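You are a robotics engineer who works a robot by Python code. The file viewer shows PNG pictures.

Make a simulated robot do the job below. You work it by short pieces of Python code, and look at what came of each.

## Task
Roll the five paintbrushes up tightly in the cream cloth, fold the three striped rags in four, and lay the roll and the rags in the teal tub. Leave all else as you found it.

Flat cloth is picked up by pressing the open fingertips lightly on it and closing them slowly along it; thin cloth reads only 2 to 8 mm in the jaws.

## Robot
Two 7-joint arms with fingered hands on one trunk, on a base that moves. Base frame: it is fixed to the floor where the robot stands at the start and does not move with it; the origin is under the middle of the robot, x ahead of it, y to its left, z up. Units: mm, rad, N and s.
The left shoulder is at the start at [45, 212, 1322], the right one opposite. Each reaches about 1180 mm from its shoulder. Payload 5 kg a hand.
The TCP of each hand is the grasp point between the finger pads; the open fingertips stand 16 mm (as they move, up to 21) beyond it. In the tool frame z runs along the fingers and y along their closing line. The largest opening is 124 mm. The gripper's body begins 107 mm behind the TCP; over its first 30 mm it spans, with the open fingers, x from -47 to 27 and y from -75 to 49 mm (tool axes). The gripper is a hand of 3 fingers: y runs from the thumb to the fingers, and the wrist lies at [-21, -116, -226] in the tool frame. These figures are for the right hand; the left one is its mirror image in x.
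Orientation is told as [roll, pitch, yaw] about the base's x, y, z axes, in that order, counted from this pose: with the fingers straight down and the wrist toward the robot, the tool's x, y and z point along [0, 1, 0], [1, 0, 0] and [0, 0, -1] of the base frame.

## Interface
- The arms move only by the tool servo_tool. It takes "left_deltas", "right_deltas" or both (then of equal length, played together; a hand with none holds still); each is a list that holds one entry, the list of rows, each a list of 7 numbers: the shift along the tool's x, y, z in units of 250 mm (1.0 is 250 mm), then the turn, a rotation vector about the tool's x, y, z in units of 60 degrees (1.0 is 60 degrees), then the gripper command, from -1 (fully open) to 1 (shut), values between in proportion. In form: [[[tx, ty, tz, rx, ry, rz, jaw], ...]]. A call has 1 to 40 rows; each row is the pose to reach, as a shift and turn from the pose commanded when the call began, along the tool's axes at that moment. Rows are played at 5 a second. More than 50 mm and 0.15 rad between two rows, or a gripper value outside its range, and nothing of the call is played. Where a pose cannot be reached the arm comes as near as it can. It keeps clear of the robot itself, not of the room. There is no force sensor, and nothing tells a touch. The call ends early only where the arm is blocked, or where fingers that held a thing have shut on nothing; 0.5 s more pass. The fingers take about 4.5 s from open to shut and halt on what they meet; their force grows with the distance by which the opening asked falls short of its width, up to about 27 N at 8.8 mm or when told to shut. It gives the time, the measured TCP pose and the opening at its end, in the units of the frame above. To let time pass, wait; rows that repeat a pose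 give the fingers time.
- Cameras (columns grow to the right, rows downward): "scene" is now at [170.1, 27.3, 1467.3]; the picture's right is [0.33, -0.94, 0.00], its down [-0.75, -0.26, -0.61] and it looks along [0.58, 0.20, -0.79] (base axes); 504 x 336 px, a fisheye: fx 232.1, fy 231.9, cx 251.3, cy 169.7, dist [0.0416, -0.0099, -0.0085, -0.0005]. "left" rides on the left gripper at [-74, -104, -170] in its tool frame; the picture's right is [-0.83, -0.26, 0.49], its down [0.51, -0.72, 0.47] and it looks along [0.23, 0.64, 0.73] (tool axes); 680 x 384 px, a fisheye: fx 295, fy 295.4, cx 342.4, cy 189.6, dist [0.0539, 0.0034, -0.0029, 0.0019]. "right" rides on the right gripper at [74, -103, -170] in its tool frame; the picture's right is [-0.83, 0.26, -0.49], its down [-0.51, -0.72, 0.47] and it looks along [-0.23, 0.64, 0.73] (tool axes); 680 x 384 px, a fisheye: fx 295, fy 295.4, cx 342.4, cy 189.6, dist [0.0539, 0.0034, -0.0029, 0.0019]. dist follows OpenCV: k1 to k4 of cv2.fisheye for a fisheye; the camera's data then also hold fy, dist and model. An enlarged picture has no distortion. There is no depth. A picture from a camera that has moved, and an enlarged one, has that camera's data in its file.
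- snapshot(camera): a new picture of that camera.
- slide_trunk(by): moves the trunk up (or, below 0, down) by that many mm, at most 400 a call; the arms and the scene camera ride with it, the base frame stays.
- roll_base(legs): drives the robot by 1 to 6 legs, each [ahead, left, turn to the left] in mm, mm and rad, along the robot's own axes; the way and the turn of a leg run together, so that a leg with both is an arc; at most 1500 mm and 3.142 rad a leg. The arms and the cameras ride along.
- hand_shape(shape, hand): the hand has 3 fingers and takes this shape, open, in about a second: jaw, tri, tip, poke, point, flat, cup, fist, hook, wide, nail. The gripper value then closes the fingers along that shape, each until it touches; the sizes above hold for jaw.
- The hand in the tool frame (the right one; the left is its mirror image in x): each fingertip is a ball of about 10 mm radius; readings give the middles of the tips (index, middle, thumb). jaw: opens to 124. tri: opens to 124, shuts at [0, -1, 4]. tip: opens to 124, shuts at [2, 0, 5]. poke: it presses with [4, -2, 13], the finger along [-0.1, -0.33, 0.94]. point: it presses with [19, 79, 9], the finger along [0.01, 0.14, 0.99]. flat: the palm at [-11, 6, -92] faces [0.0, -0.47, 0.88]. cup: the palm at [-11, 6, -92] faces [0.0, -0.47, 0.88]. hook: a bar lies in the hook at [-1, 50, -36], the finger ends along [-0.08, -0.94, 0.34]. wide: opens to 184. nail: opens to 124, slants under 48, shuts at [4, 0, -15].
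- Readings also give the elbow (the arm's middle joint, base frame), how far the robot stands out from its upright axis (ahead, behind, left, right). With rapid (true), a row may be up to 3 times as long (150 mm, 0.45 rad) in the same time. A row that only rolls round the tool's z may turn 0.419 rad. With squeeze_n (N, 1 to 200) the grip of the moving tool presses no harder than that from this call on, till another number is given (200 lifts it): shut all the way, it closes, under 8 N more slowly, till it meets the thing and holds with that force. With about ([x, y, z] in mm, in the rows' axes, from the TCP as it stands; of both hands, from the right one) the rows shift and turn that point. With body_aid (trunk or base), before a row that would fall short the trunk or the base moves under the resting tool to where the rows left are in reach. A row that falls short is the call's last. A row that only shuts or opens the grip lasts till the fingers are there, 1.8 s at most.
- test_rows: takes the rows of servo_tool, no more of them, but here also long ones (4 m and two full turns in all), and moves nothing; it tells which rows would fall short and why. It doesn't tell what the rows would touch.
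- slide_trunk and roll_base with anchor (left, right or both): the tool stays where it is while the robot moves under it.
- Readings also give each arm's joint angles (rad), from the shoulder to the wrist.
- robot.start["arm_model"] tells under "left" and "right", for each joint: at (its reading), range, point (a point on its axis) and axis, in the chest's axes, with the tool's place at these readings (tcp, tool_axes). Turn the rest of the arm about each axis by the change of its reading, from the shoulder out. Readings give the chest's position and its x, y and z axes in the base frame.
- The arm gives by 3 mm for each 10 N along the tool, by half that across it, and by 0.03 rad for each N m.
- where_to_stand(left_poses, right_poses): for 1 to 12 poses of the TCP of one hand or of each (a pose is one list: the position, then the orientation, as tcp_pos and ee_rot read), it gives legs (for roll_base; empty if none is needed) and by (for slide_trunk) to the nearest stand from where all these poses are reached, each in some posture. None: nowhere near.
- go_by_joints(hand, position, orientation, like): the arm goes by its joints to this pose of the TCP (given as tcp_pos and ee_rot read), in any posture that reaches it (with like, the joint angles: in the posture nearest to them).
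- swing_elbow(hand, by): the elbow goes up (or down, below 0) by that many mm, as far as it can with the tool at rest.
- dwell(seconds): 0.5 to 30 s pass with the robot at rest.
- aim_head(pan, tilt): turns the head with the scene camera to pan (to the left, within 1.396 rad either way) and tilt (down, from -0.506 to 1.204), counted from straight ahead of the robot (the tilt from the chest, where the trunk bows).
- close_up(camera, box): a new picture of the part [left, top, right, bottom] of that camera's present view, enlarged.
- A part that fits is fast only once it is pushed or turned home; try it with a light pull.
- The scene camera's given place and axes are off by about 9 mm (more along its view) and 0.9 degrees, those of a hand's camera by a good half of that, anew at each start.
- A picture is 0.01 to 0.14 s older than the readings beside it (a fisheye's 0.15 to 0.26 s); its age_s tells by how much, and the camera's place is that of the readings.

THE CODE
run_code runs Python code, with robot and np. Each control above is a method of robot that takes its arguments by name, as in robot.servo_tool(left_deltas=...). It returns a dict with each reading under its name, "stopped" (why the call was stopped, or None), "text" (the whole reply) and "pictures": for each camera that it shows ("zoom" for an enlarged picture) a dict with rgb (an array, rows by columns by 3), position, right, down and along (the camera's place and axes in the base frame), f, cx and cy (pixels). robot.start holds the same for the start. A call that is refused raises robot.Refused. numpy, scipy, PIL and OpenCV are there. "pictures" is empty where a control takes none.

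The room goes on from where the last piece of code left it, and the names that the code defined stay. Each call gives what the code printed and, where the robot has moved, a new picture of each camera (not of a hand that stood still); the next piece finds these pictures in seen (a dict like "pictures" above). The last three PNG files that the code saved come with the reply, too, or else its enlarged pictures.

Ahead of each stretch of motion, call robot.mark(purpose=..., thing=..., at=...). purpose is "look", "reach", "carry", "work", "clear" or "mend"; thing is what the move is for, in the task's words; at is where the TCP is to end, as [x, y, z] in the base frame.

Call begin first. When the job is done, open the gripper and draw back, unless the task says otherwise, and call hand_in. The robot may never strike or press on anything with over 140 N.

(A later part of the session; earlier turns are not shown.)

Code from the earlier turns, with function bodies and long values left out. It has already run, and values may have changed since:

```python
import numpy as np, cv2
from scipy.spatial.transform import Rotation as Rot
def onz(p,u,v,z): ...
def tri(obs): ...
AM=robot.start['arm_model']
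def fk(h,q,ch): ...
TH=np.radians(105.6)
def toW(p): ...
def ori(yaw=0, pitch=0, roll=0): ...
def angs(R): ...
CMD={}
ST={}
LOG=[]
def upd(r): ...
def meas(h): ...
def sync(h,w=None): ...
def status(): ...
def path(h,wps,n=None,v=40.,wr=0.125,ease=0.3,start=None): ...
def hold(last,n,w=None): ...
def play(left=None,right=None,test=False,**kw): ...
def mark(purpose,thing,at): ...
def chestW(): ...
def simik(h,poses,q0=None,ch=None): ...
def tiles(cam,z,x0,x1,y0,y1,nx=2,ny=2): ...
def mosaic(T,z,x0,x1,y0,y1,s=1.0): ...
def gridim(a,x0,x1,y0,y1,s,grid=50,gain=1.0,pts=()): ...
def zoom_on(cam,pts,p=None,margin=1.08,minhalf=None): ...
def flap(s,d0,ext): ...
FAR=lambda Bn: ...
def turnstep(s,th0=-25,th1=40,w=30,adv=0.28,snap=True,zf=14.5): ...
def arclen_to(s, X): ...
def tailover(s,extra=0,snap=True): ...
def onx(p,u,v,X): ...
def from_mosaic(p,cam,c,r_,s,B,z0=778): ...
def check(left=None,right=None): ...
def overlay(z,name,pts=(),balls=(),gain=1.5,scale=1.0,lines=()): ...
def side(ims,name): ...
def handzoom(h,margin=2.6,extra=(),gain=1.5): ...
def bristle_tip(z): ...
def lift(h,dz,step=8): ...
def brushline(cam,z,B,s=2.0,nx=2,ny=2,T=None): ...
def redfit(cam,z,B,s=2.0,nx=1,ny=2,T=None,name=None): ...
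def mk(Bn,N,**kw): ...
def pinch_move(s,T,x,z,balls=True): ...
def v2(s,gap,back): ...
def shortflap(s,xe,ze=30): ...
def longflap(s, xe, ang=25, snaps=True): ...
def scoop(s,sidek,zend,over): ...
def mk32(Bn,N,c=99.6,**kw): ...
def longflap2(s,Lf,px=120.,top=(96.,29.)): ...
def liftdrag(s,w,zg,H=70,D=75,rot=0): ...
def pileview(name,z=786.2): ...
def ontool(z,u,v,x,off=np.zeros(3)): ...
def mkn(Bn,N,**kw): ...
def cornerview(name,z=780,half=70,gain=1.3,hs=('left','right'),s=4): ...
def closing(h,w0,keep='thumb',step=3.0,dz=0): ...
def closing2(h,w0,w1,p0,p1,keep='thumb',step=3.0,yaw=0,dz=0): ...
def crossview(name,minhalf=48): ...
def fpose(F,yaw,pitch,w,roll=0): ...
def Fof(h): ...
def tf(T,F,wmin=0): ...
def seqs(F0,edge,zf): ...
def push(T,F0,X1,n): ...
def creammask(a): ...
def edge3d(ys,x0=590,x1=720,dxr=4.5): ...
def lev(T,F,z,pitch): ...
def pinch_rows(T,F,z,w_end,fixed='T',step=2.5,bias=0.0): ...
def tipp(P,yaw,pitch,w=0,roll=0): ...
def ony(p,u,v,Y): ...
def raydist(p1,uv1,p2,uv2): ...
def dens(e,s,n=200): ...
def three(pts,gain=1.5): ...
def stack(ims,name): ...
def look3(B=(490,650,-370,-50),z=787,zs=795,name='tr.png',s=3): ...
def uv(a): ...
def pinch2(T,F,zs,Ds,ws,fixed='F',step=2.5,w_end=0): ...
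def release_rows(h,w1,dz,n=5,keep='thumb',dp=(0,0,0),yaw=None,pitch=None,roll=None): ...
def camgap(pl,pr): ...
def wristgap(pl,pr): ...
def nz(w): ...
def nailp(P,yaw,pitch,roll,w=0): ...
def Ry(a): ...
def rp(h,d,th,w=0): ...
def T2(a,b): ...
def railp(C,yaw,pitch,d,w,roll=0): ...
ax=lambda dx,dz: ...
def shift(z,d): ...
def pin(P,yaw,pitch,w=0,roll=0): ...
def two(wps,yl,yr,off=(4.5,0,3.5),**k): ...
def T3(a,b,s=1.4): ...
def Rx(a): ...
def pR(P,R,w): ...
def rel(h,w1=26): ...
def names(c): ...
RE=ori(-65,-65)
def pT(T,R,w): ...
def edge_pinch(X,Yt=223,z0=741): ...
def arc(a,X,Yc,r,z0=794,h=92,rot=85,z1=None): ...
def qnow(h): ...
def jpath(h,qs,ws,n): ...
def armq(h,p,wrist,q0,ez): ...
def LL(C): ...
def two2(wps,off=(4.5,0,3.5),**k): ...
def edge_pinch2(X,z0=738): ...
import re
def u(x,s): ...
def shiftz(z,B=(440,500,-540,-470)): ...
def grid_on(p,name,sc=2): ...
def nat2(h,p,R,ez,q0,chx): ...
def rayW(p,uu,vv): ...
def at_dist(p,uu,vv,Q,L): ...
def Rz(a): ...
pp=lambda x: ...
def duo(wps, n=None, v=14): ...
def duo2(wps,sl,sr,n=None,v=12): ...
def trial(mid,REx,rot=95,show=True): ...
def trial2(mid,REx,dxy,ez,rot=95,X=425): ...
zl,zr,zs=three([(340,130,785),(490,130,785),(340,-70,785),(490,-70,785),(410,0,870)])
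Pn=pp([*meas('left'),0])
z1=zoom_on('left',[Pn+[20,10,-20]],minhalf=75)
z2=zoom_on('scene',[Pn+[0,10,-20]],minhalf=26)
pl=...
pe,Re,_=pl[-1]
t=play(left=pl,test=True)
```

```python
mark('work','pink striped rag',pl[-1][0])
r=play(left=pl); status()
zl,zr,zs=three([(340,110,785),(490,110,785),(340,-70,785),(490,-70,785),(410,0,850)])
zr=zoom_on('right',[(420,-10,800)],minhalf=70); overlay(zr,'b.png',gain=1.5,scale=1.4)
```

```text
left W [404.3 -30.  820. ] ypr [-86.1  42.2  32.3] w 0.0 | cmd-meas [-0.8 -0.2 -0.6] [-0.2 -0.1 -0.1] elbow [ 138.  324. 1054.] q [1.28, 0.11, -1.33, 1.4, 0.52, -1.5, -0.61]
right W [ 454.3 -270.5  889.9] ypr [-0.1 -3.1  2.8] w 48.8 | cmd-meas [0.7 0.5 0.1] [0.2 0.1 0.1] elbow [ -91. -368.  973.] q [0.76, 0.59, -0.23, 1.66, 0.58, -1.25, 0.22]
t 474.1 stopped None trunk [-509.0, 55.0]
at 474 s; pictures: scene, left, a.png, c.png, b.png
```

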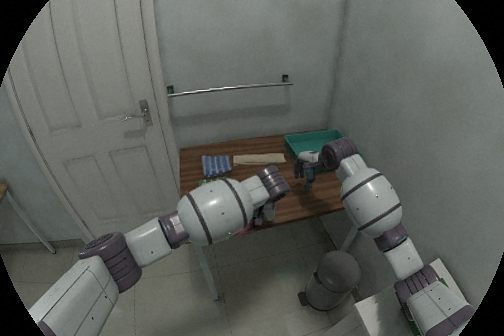

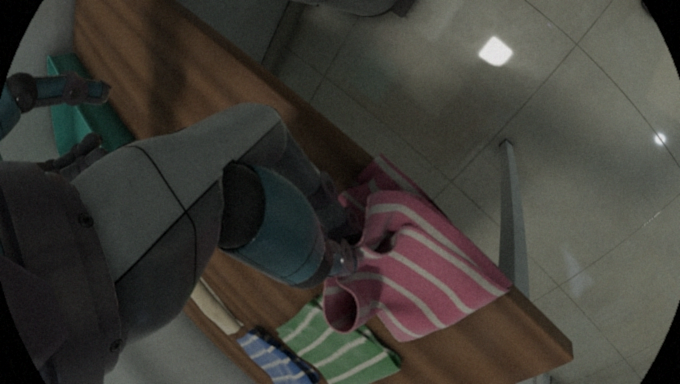

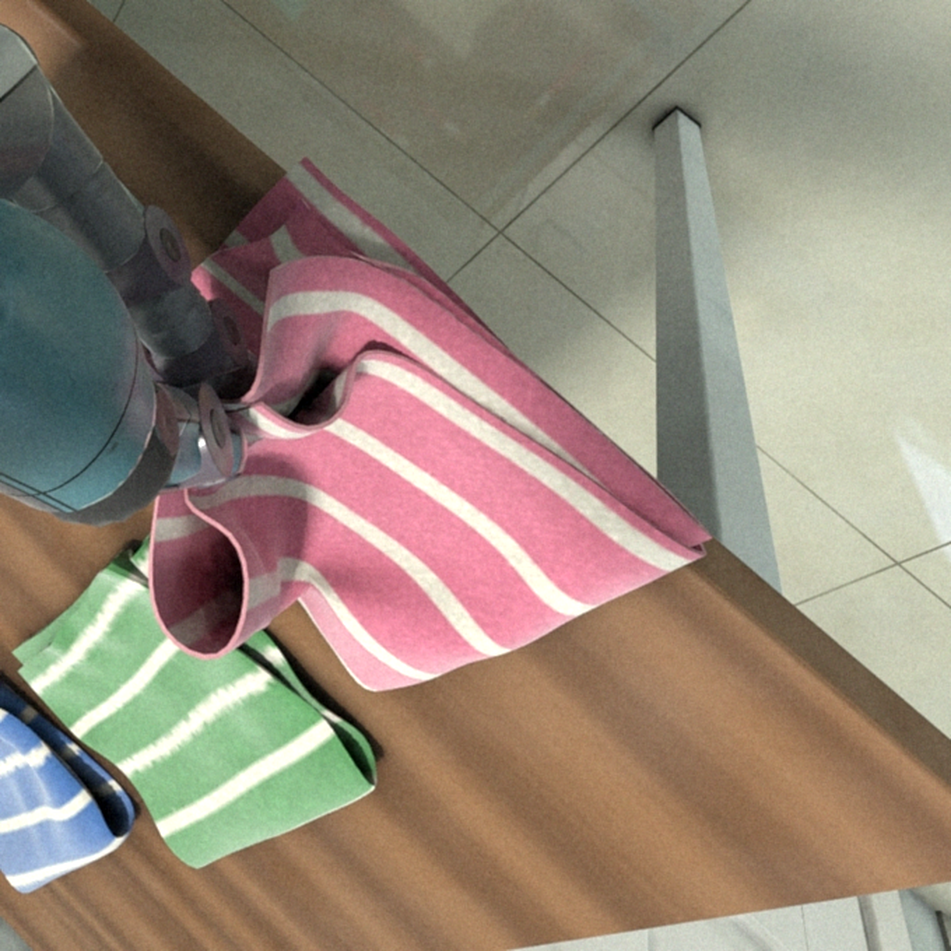

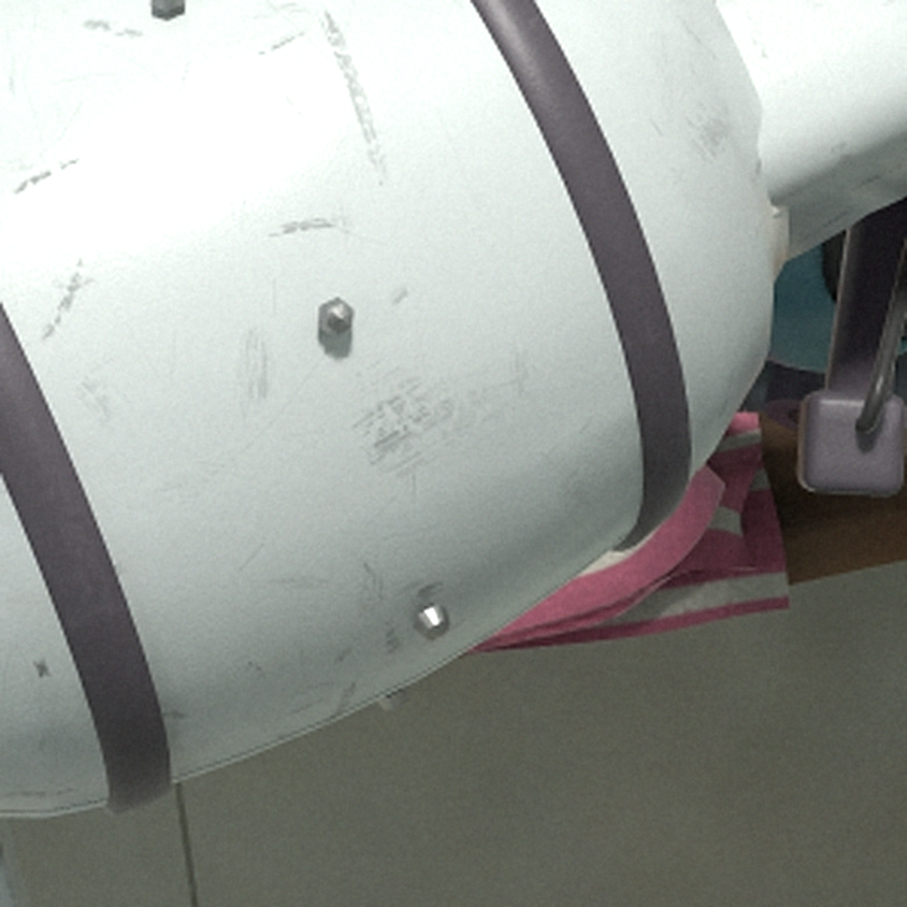

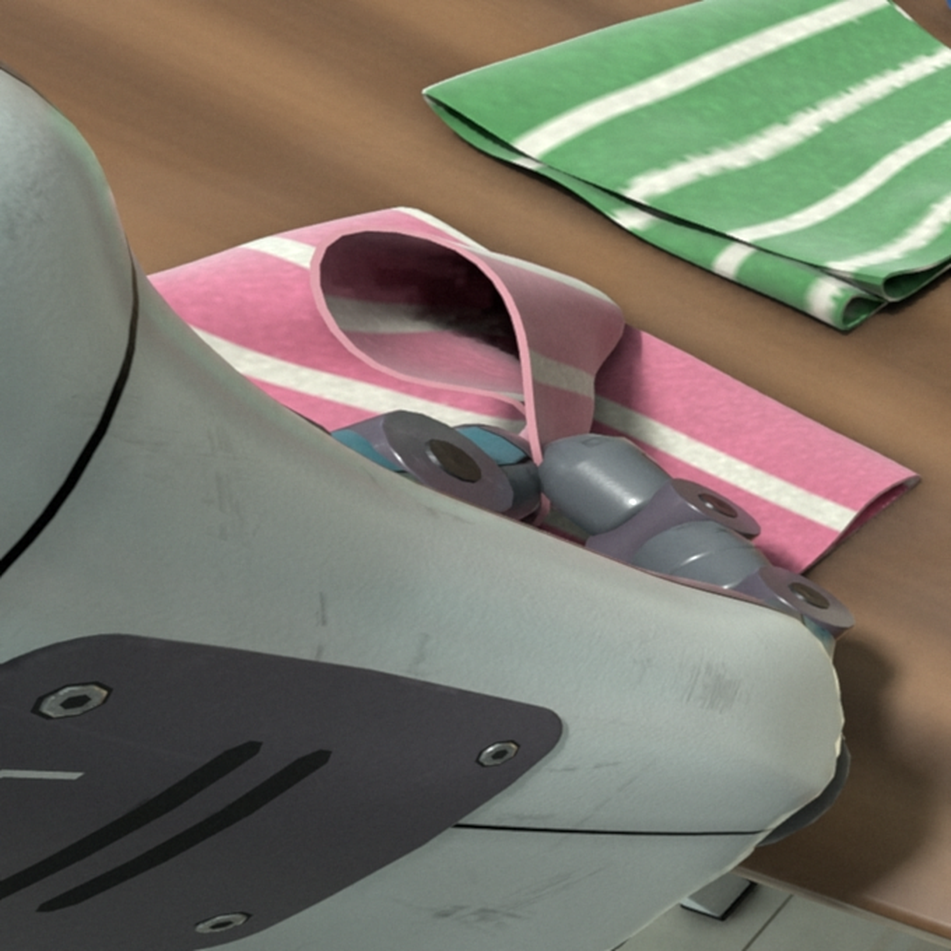

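```python
print('tip',tri([(zl,u(205,1.4),u(658,1.4)),(zr,u(370,1.4),u(232,1.4))]))
print('kink',tri([(zl,u(300,1.4),u(597,1.4)),(zr,u(622,1.4),u(322,1.4))]))
print('fold far',tri([(zl,u(368,1.4),u(690,1.4)),(zr,u(402,1.4),u(208,1.4))]))
print('end far',onz(zr,u(918,1.4),u(480,1.4),787),'end near',onz(zl,u(305,1.4),u(158,1.4),778),'fold near',onz(zl,u(708,1.4),u(545,1.4),783))
print(pp([*meas('left'),0]))
```

```text
tip (array([440.6,  14.5, 848.6]), array([0.1, 0.1]))
kink (array([491.4,  45.9, 765.2]), array([3.7, 3.7]))
fold far (array([478.6,  79.1, 789.5]), array([0.6, 0.6]))
end far [472.4 -66.5 787. ] end near [347.2 -54.5 778. ] fold near [352.6  87.9 783. ]
[407.8 -25.8 815.6]
at 474 s; pictures: none, as the robot has not moved
```

```python
def RyW(a): return Rot.from_euler('y',a,degrees=True).as_matrix()
Rc_=CMD['left'][1]
pl=path('left',[pR((413,-33,815),Rz(-12)@RyW(38)@Rc_,0)],n=8)
check(pl,None); print(np.round(angs(pl[-1][1])))
pe,Re,_=pl[-1]; print('wrist',(pe+Re@[21,-116,-226.]).round(),'knuckle',(pe+Re@[0,52,-100.]).round(),(pe+Re@[16,38,-20.]).round(),(pe+Re@[16,10,5.]).round())
mark('work','pink striped rag',pl[-1][0])
r=play(left=pl); status()
zl,zr,zs=three([(340,110,785),(490,110,785),(340,-70,785),(490,-70,785),(410,0,850)])
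zr=zoom_on('right',[(420,-10,800)],minhalf=70); overlay(zr,'b.png',gain=1.5,scale=1.4)
```

```text
left rows 8 err 0.0 0.0 elbow min [ 140.  214. 1056.] max [ 158.  321. 1113.] end [ 158.  214. 1113.] margin [1.57, 0.28, 1.25, 0.74, 1.82, 0.31, 1.79]
[-129.   34.  -15.]
wrist [ 461. -105. 1061.] knuckle [ 372. -129.  871.] [403. -81. 812.] [421. -48. 807.]
left W [412.4 -37.6 821. ] ypr [-128.4   34.2  -15.3] w 0.0 | cmd-meas [-0.3  0.5 -0.4] [-0.1  0.2 -0.2] elbow [ 167.  219. 1129.] q [1.45, -0.1, -1.32, 0.78, 1.17, -1.65, -1.18]
right W [ 454.3 -270.6  889.7] ypr [-0.1 -3.1  2.8] w 48.8 | cmd-meas [0.7 0.6 0.3] [0.2 0.1 0.1] elbow [ -91. -368.  973.] q [0.76, 0.59, -0.23, 1.66, 0.58, -1.25, 0.22]
t 476.3 stopped None trunk [-509.0, 55.0]
at 476 s; pictures: scene, left, a.png, c.png, b.png
```

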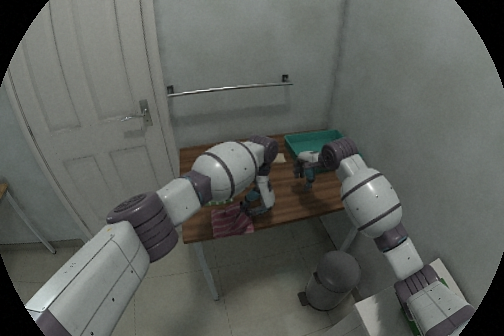

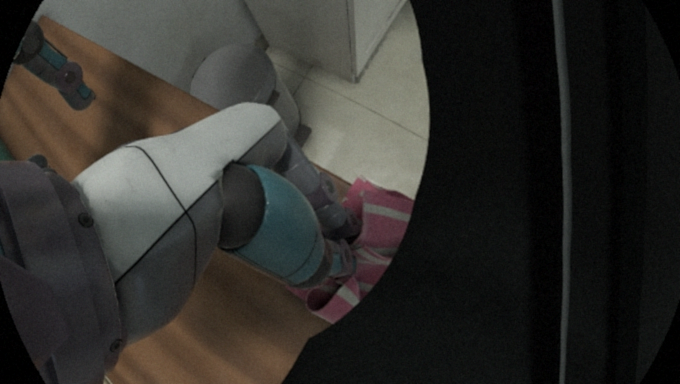

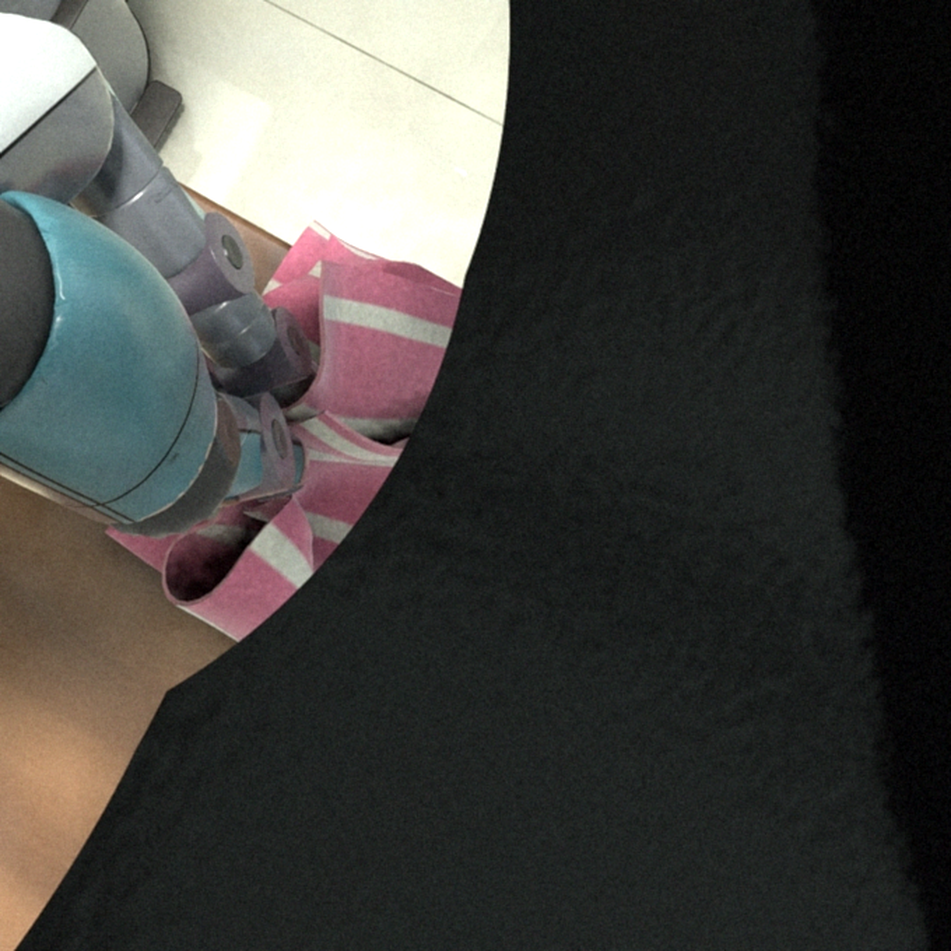

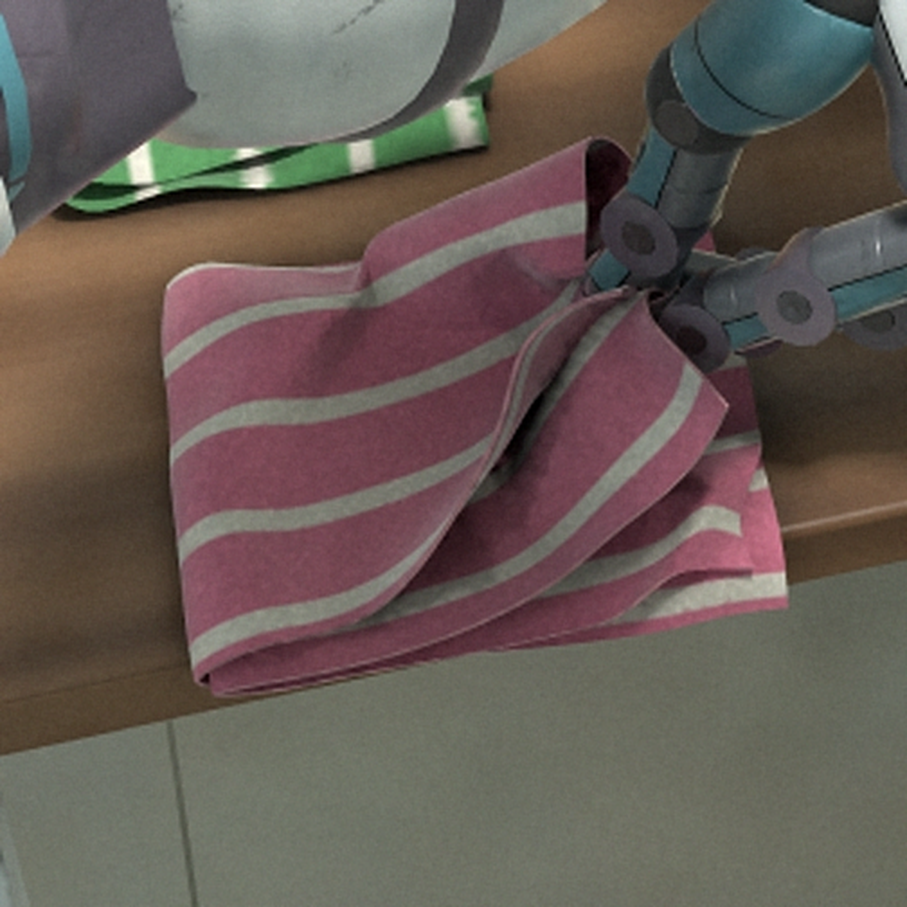

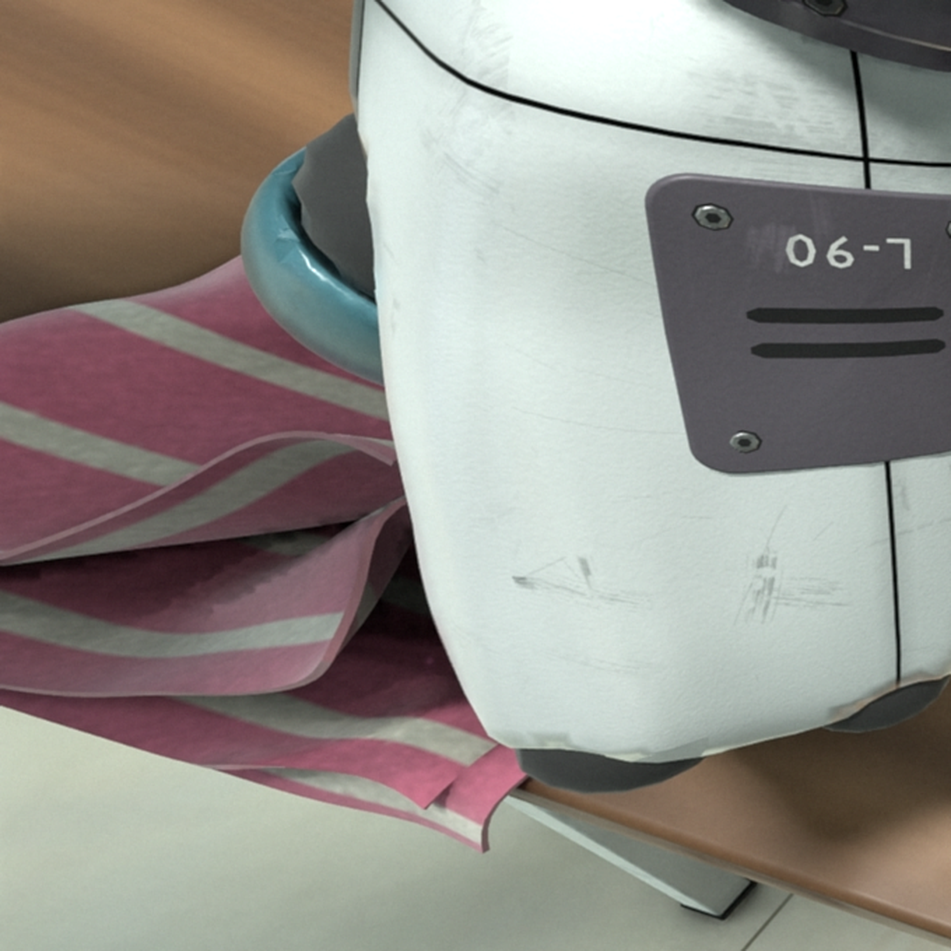

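```python
p,R,w=CMD['left']; Fp_=p+R@np.array([0,9,4.5])
def pF(F,R,w): return [np.asarray(F,float)-R@np.array([0,w/2+9,4.5]),R,w]
print(Fp_)
pl=path('left',[pF(Fp_+[-3,-2,0],ori(-122,34,-10),14),pF(Fp_+[-10,-14,-1],ori(-110,32,-2),24),pF(Fp_+[-14,-45,4],ori(-98,24,3),26),pF(Fp_+[-10,-62,50],ori(-80,8,3),30)],n=14)
check(pl,None); print(round(camgap(pl,hold(CMD['right'],len(pl)))))
mark('clear','pink striped rag',pl[-1][0])
r=play(left=pl); status()
zl,zr,zs=three([(340,110,785),(490,110,785),(340,-70,785),(490,-70,785),(410,0,850)])
zr=zoom_on('right',[(420,10,790)],minhalf=70); overlay(zr,'b.png',gain=1.5,scale=1.4)
```

```text
[408.  -40.3 812. ]
left rows 14 err 0.3 0.0 elbow min [ 137.  229. 1055.] max [ 169.  364. 1127.] end [ 137.  364. 1055.] margin [1.52, 0.32, 1.25, 0.78, 1.69, 0.37, 1.85]
180
left W [395.1 -79.6 869.7] ypr [-79.6   8.1   3.1] w 27.8 | cmd-meas [-1.3  0.1  0.1] [-0.1  0.1 -0.4] elbow [ 147.  373. 1074.] q [1.3, 0.21, -1.15, 1.39, 1.08, -1.21, -0.37]
right W [ 454.3 -270.6  889.4] ypr [-0.1 -3.1  2.8] w 48.8 | cmd-meas [0.7 0.6 0.6] [0.2 0.1 0.1] elbow [ -91. -367.  974.] q [0.75, 0.59, -0.23, 1.66, 0.58, -1.25, 0.22]
t 479.4 stopped None trunk [-509.0, 55.0]
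at 479 s; pictures: scene, left, a.png, c.png, b.png
```

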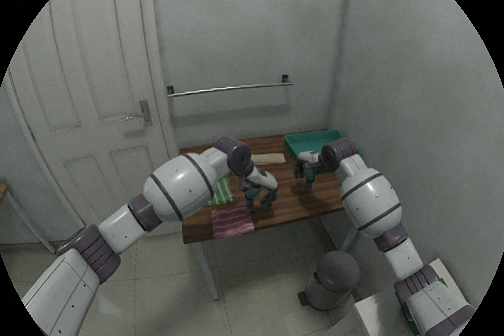

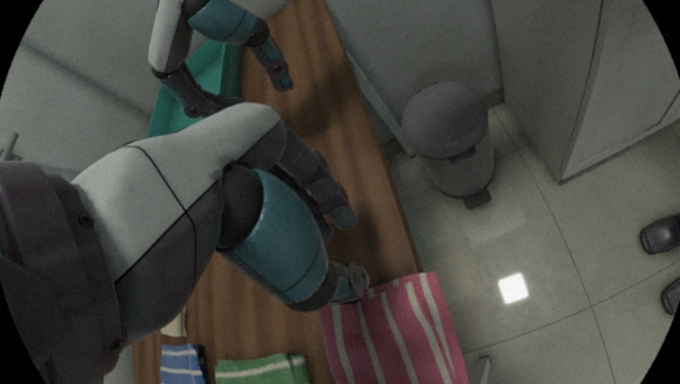

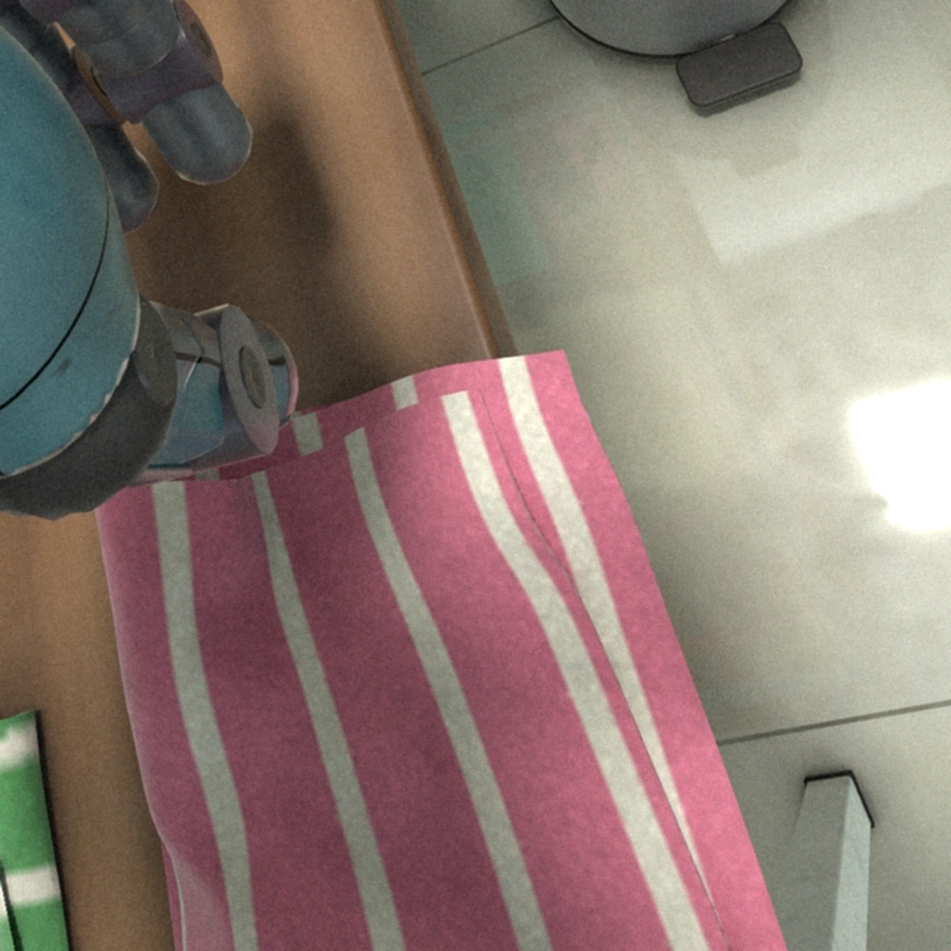

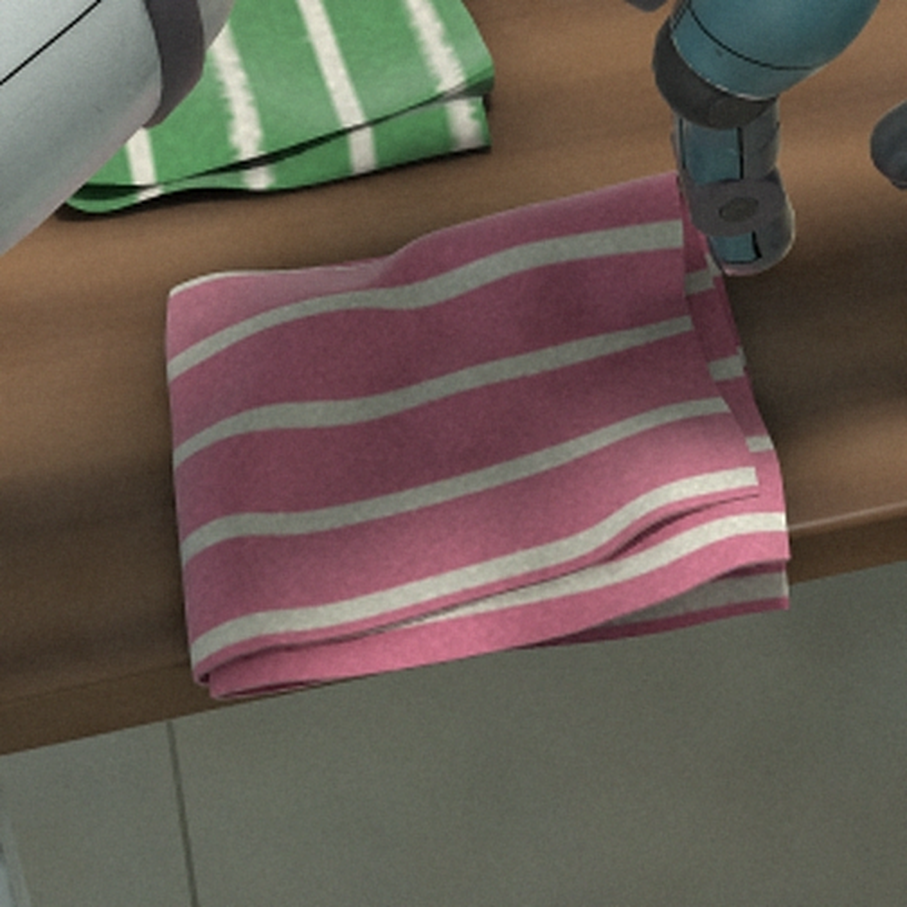

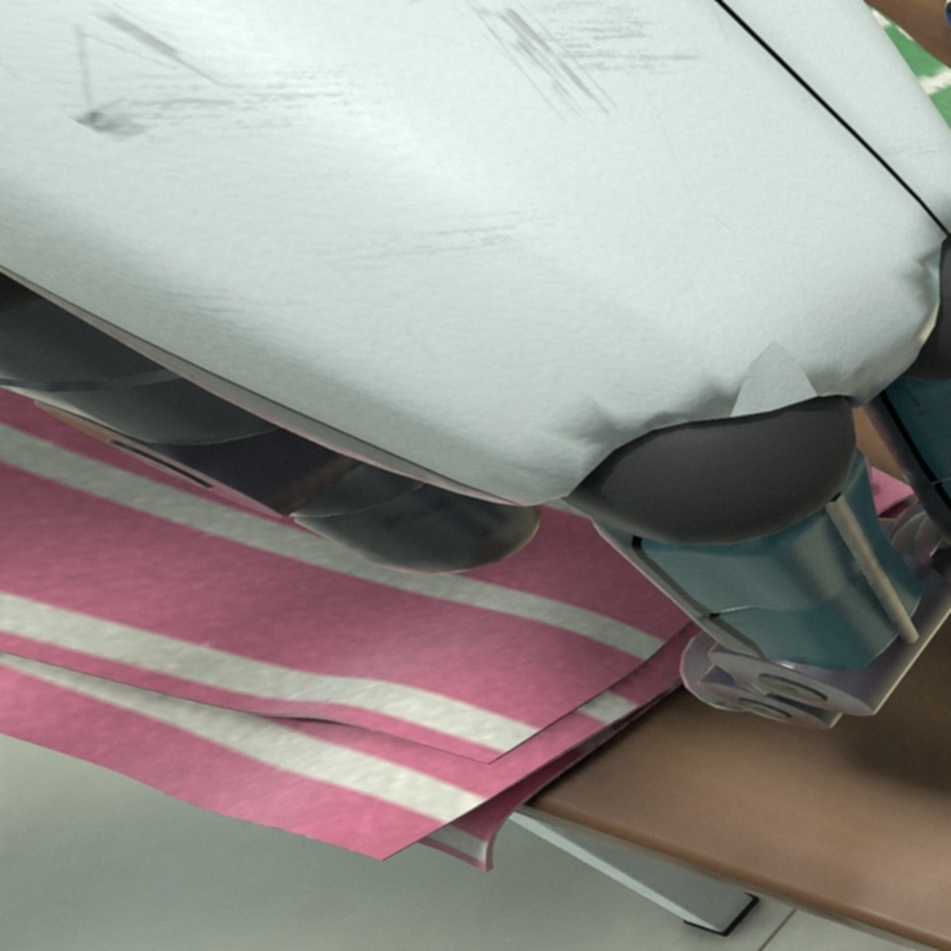

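```python
pts=[(570,-330,779),(880,-330,840),(570,-700,779),(880,-700,840)]
zs=zoom_on('scene',pts); zr=zoom_on('right',pts); overlay(zs,'a.png',gain=1.3,scale=1.8); overlay(zr,'b.png',gain=1.4,scale=1.4)
B=(560,900,-720,-20)
c=gridim(mosaic(tiles('scene',837,*B,1,3),837,*B,1.8),*B,1.8,gain=1.25,grid=20); stack([c],'c.png')
for i,t in enumerate(LOG):
    t=str(t); s=re.search(r'right_shape: (\w+)',t)
    if s and s.group(1)=='nail':
        g=lambda k: re.search(k+r': (\[.*?\]|[\d.]+)',t).group(1)
        if float(g('time'))>200: print(i,g('time'),toW(np.array(eval(g('left_tcp_pos')))).round(1),g('left_grip_width'),toW(np.array(eval(g('right_tcp_pos')))).round(1),g('right_grip_width'),re.search(r'left_fingertips: (.*)',t).group(1))
```

```text
84 250.5 [ 557.9 -142.9  824.1] 63.8 [ 561.8 -274.9  827.4] 53.5 [[-0.8, 40.8, -1.9], [13.2, -4.0, -56.5], [1.0, -43.8, -1.6]]
85 254.6 [ 556.3 -143.2  778.4] 50.2 [ 561.1 -274.8  780.4] 50.5 [[-3.2, 32.4, -13.0], [12.5, -3.3, -71.0], [-2.5, -33.3, -14.1]]
86 259.6 [ 557.1 -142.9  794. ] 19.1 [ 562.  -275.3  797.2] 19.6 [[-5.2, 18.9, -13.5], [12.8, -3.2, -67.0], [-3.0, -19.4, -17.0]]
87 263.2 [ 611.3 -124.8  853.2] 10.7 [ 615.  -257.1  855.2] 7.8 [[-5.9, 14.6, -15.2], [12.9, -2.9, -71.2], [-3.8, -14.9, -16.1]]
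88 275.0 [ 737.6 -119.1  804.5] 9.8 [ 742.  -251.1  806.7] 7.6 [[-5.2, 14.1, -14.2], [12.9, -2.9, -71.2], [-4.3, -15.1, -17.4]]
89 277.6 [ 763.  -119.4  789.5] 9.4 [ 768.2 -251.1  797. ] 7.8 [[-4.4, 15.2, -15.5], [12.9, -2.9, -71.2], [-4.3, -15.1, -17.4]]
90 283.3 [ 742.  -102.7  868.5] 63.4 [ 747.1 -264.4  875.8] 63.6 [[0.0, 40.6, -1.6], [12.8, -3.4, -56.0], [-0.6, -43.3, -3.3]]
at 479 s; pictures: a.png, b.png, c.png
```

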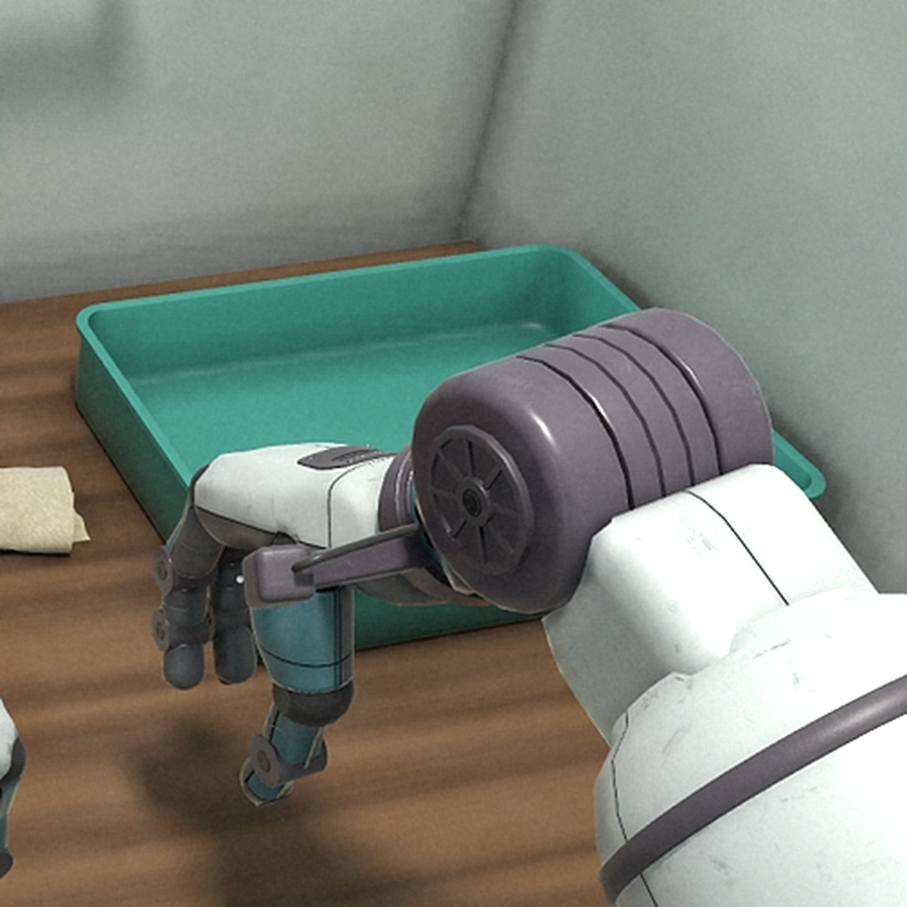

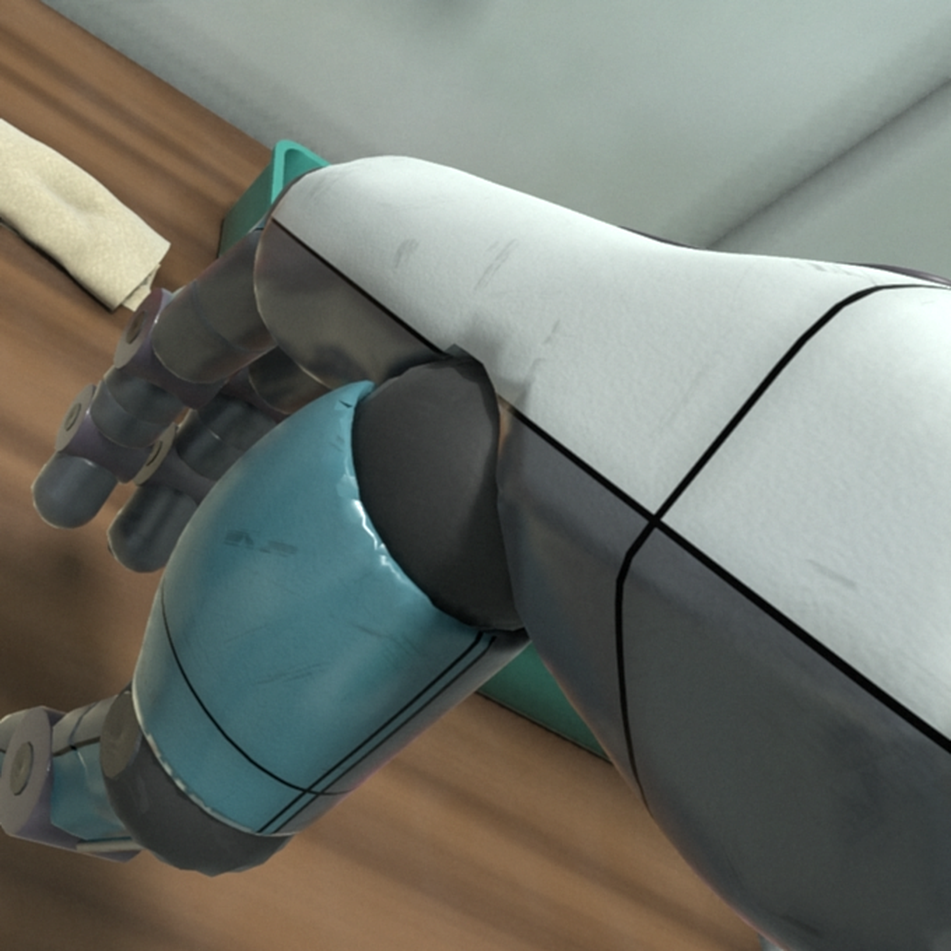

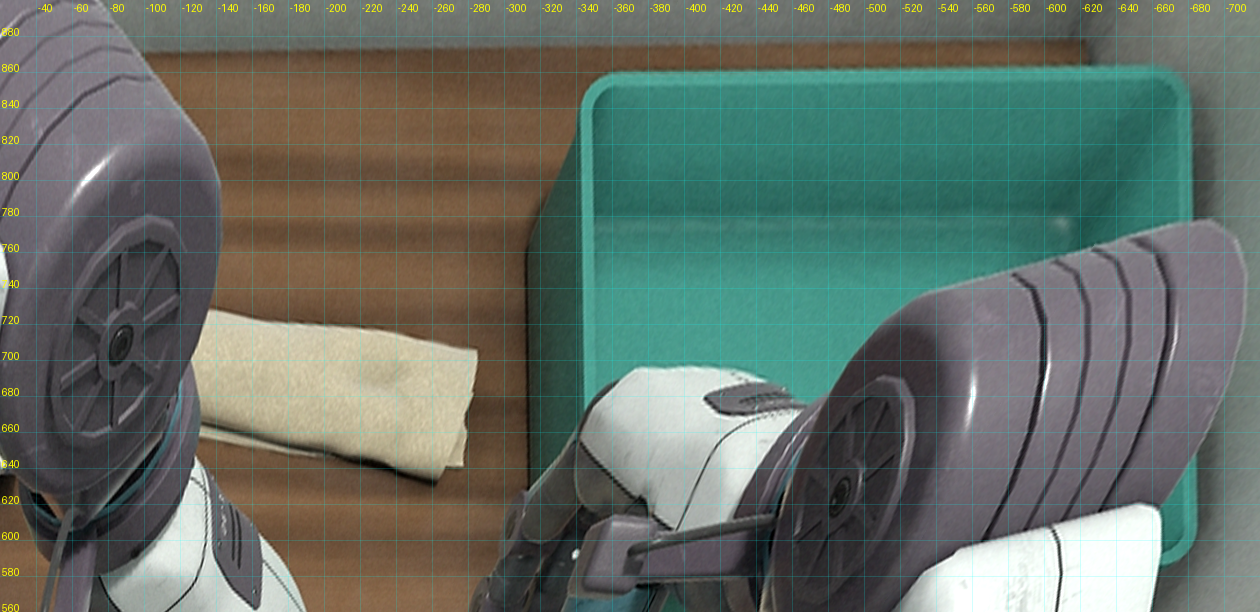

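```python
ch=chestW(); base_now=toW(np.array([*ST['robot x, y, heading'][:2],0])); print(base_now,np.degrees(ST['robot x, y, heading'][2]-TH))
def chAt(x,y,dh=0):
    Rr_=Rz(dh); return (np.array([x,y,0])+Rr_@(ch[0]-base_now),Rr_@ch[1])
def seqtest(h,wps,q0,chx,label):
    st=[*fk(h,q0,chx)[:2],30]; rows=[]
    for wp in wps: 
        seg=path(h,[wp],start=st); rows+=seg; st=seg[-1]
    o=simik(h,rows,q0=q0,ch=chx); q=np.array([k[0] for k in o]); el=np.array([k[1][3] for k in o]); wr_=np.array([k[1][5] for k in o]); rg=np.array(AM[h]['range'])
    print('  ',label,'err',round(max(k[2] for k in o),1),'marg',np.minimum(q-rg[:,0],rg[:,1]-q).min(0).round(1),'el min',el.min(0).round(),'max',el.max(0).round(),'wrist minY',wr_[:,1].min().round(),'q4min',q[:,3].min().round(2))
    return q[-1]
A_=lambda *a: np.array(a,float)
for x,y,dh in ((-18,13,0),(-70,0,0),(-60,30,-10)):
    chx=chAt(x,y,dh); print(x,y,dh)
    seqtest('left',[[A_(762,-118,830),ori(-16,-1,-12),58],[A_(762,-118,777),ori(-16,-1,-12),58],[A_(750,-150,900),ori(-16,-1,-12),0],[A_(668,-425,900),ori(-8,-1,-12),0],[A_(668,-425,785),ori(-8,-1,-12),0]],qnow('left'),chx,'L roll')
    q=seqtest('right',[[A_(748,-246,830),ori(0,-1,4),58],[A_(748,-246,779),ori(0,-1,4),58],[A_(736,-280,900),ori(0,-1,4),0],[A_(672,-555,900),ori(8,-1,4),0],[A_(672,-555,785),ori(8,-1,4),0],[A_(672,-555,900),ori(8,-1,4),0]],qnow('right'),chx,'R roll')
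    for nm,P,Ys in (('blue',(760,75,800),-590),('green',(580,90,800),-435),('pink',(415,65,800),-515)):
        q=seqtest('right',[[A_(*P)+[0,0,70],ori(80,0,0),50],[A_(*P),ori(85,0,0),50],[A_(*P)+[0,-60,170],ori(70,-5,0),0],[A_(800,Ys,1000),ori(-5,-15,0),0],[A_(820,Ys,940),ori(0,-15,0),0],[A_(715,Ys,815),ori(0,-20,0),0],[A_(700,Ys,900),ori(0,-15,0),0]],q,chx,nm)
```

```text
[-309.3  114.2    0. ] -2.8113715535303068
-18 13 0
   L roll err 0.3 marg [1.7 0.1 1.4 1.  1.8 0.7 1.8] el min [351.  50. 982.] max [ 437.  311. 1071.] wrist minY -341.0 q4min 1.03
   R roll err 0.2 marg [1.7 0.8 2.2 0.8 1.9 0.6 2.7] el min [ 123. -556.  928.] max [ 220. -392. 1024.] wrist minY -608.0 q4min 1.39
   blue err 0.3 marg [1.7 0.5 1.8 0.9 1.8 0.6 2. ] el min [  99. -554.  964.] max [ 379. -240. 1034.] wrist minY -611.0 q4min 1.05
   green err 0.3 marg [1.6 0.7 1.8 0.5 1.9 0.5 2.3] el min [  90. -536.  927.] max [ 283. -318.  993.] wrist minY -605.0 q4min 1.52
   pink err 0.3 marg [1.6 0.8 1.7 0.1 1.9 0.5 2.5] el min [  80. -521.  910.] max [ 225. -384. 1015.] wrist minY -536.0 q4min 1.41
-70 0 0
   L roll err 0.3 marg [1.7 0.1 1.4 0.8 1.8 0.8 1.9] el min [ 318.   29. 1003.] max [ 385.  287. 1072.] wrist minY -341.0 q4min 0.88
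   R roll err 0.3 marg [1.9 0.8 2.2 0.9 1.9 0.7 2.7] el min [ 124. -548.  943.] max [ 212. -380. 1025.] wrist minY -608.0 q4min 1.27
   blue err 0.2 marg [1.7 0.4 1.9 0.7 1.8 0.6 1.8] el min [  98. -546.  971.] max [ 360. -203. 1060.] wrist minY -611.0 q4min 0.75
   green err 0.3 marg [1.7 0.6 1.8 0.7 1.8 0.6 2.2] el min [  89. -535.  934.] max [ 264. -303. 1009.] wrist minY -605.0 q4min 1.37
   pink err 0.3 marg [1.7 0.8 1.7 0.3 1.9 0.5 2.5] el min [  79. -522.  919.] max [ 221. -381. 1032.] wrist minY -536.0 q4min 1.26
-60 30 -10
   L roll err 0.3 marg [1.7 0.3 1.4 1.  1.8 0.7 1.8] el min [352.  50. 994.] max [ 433.  314. 1072.] wrist minY -341.0 q4min 0.99
   R roll err 0.3 marg [1.9 0.6 2.1 0.9 1.9 0.7 2.6] el min [  77. -504.  953.] max [ 202. -345. 1030.] wrist minY -608.0 q4min 1.11
   blue err 0.2 marg [1.7 0.2 1.8 0.5 1.7 0.6 1.7] el min [ 109. -502.  978.] max [ 350. -164. 1090.] wrist minY -611.0 q4min 0.58
   green err 0.2 marg [1.9 0.5 1.7 0.7 1.8 0.5 2.2] el min [  90. -492.  937.] max [ 240. -274. 1021.] wrist minY -605.0 q4min 1.23
   pink err 0.3 marg [1.8 0.7 1.6 0.3 1.8 0.5 2.4] el min [  66. -476.  916.] max [ 224. -353. 1046.] wrist minY -536.0 q4min 1.1
at 479 s; pictures: none, as the robot has not moved
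```

```python
mark('reach','roll of paintbrushes',(625,-253,870))
r=robot.roll_base(legs=[[267,-60,-0.12]]); upd(r); print(r['stopped'])
sync('left',28); sync('right',49); status()
base_now=toW(np.array([*ST['robot x, y, heading'][:2],0])); print(base_now,np.degrees(ST['robot x, y, heading'][2]-TH))
pts=[(700,-40,790),(810,-40,790),(690,-320,790),(790,-320,790)]
zl,zr,zs=three(pts)
```

```text
None
left W [ 620.4 -255.5  870.7] ypr [-86.8   8.1   3.1] w 27.8 | cmd-meas [0. 0. 0.] [0. 0. 0.] elbow [ 431.  224. 1074.] q [1.3, 0.21, -1.15, 1.39, 1.08, -1.21, -0.37]
right W [ 656.  -452.5  890.8] ypr [-7.2 -2.9  3. ] w 48.9 | cmd-meas [0. 0. 0.] [0. 0. 0.] elbow [ 104. -482.  975.] q [0.76, 0.59, -0.23, 1.65, 0.58, -1.25, 0.22]
t 482.0 stopped None trunk [-509.0, 54.0]
[-59.7  22.7   0. ] -9.686865095100192
at 482 s; pictures: scene, right, left, a.png, b.png, c.png
```

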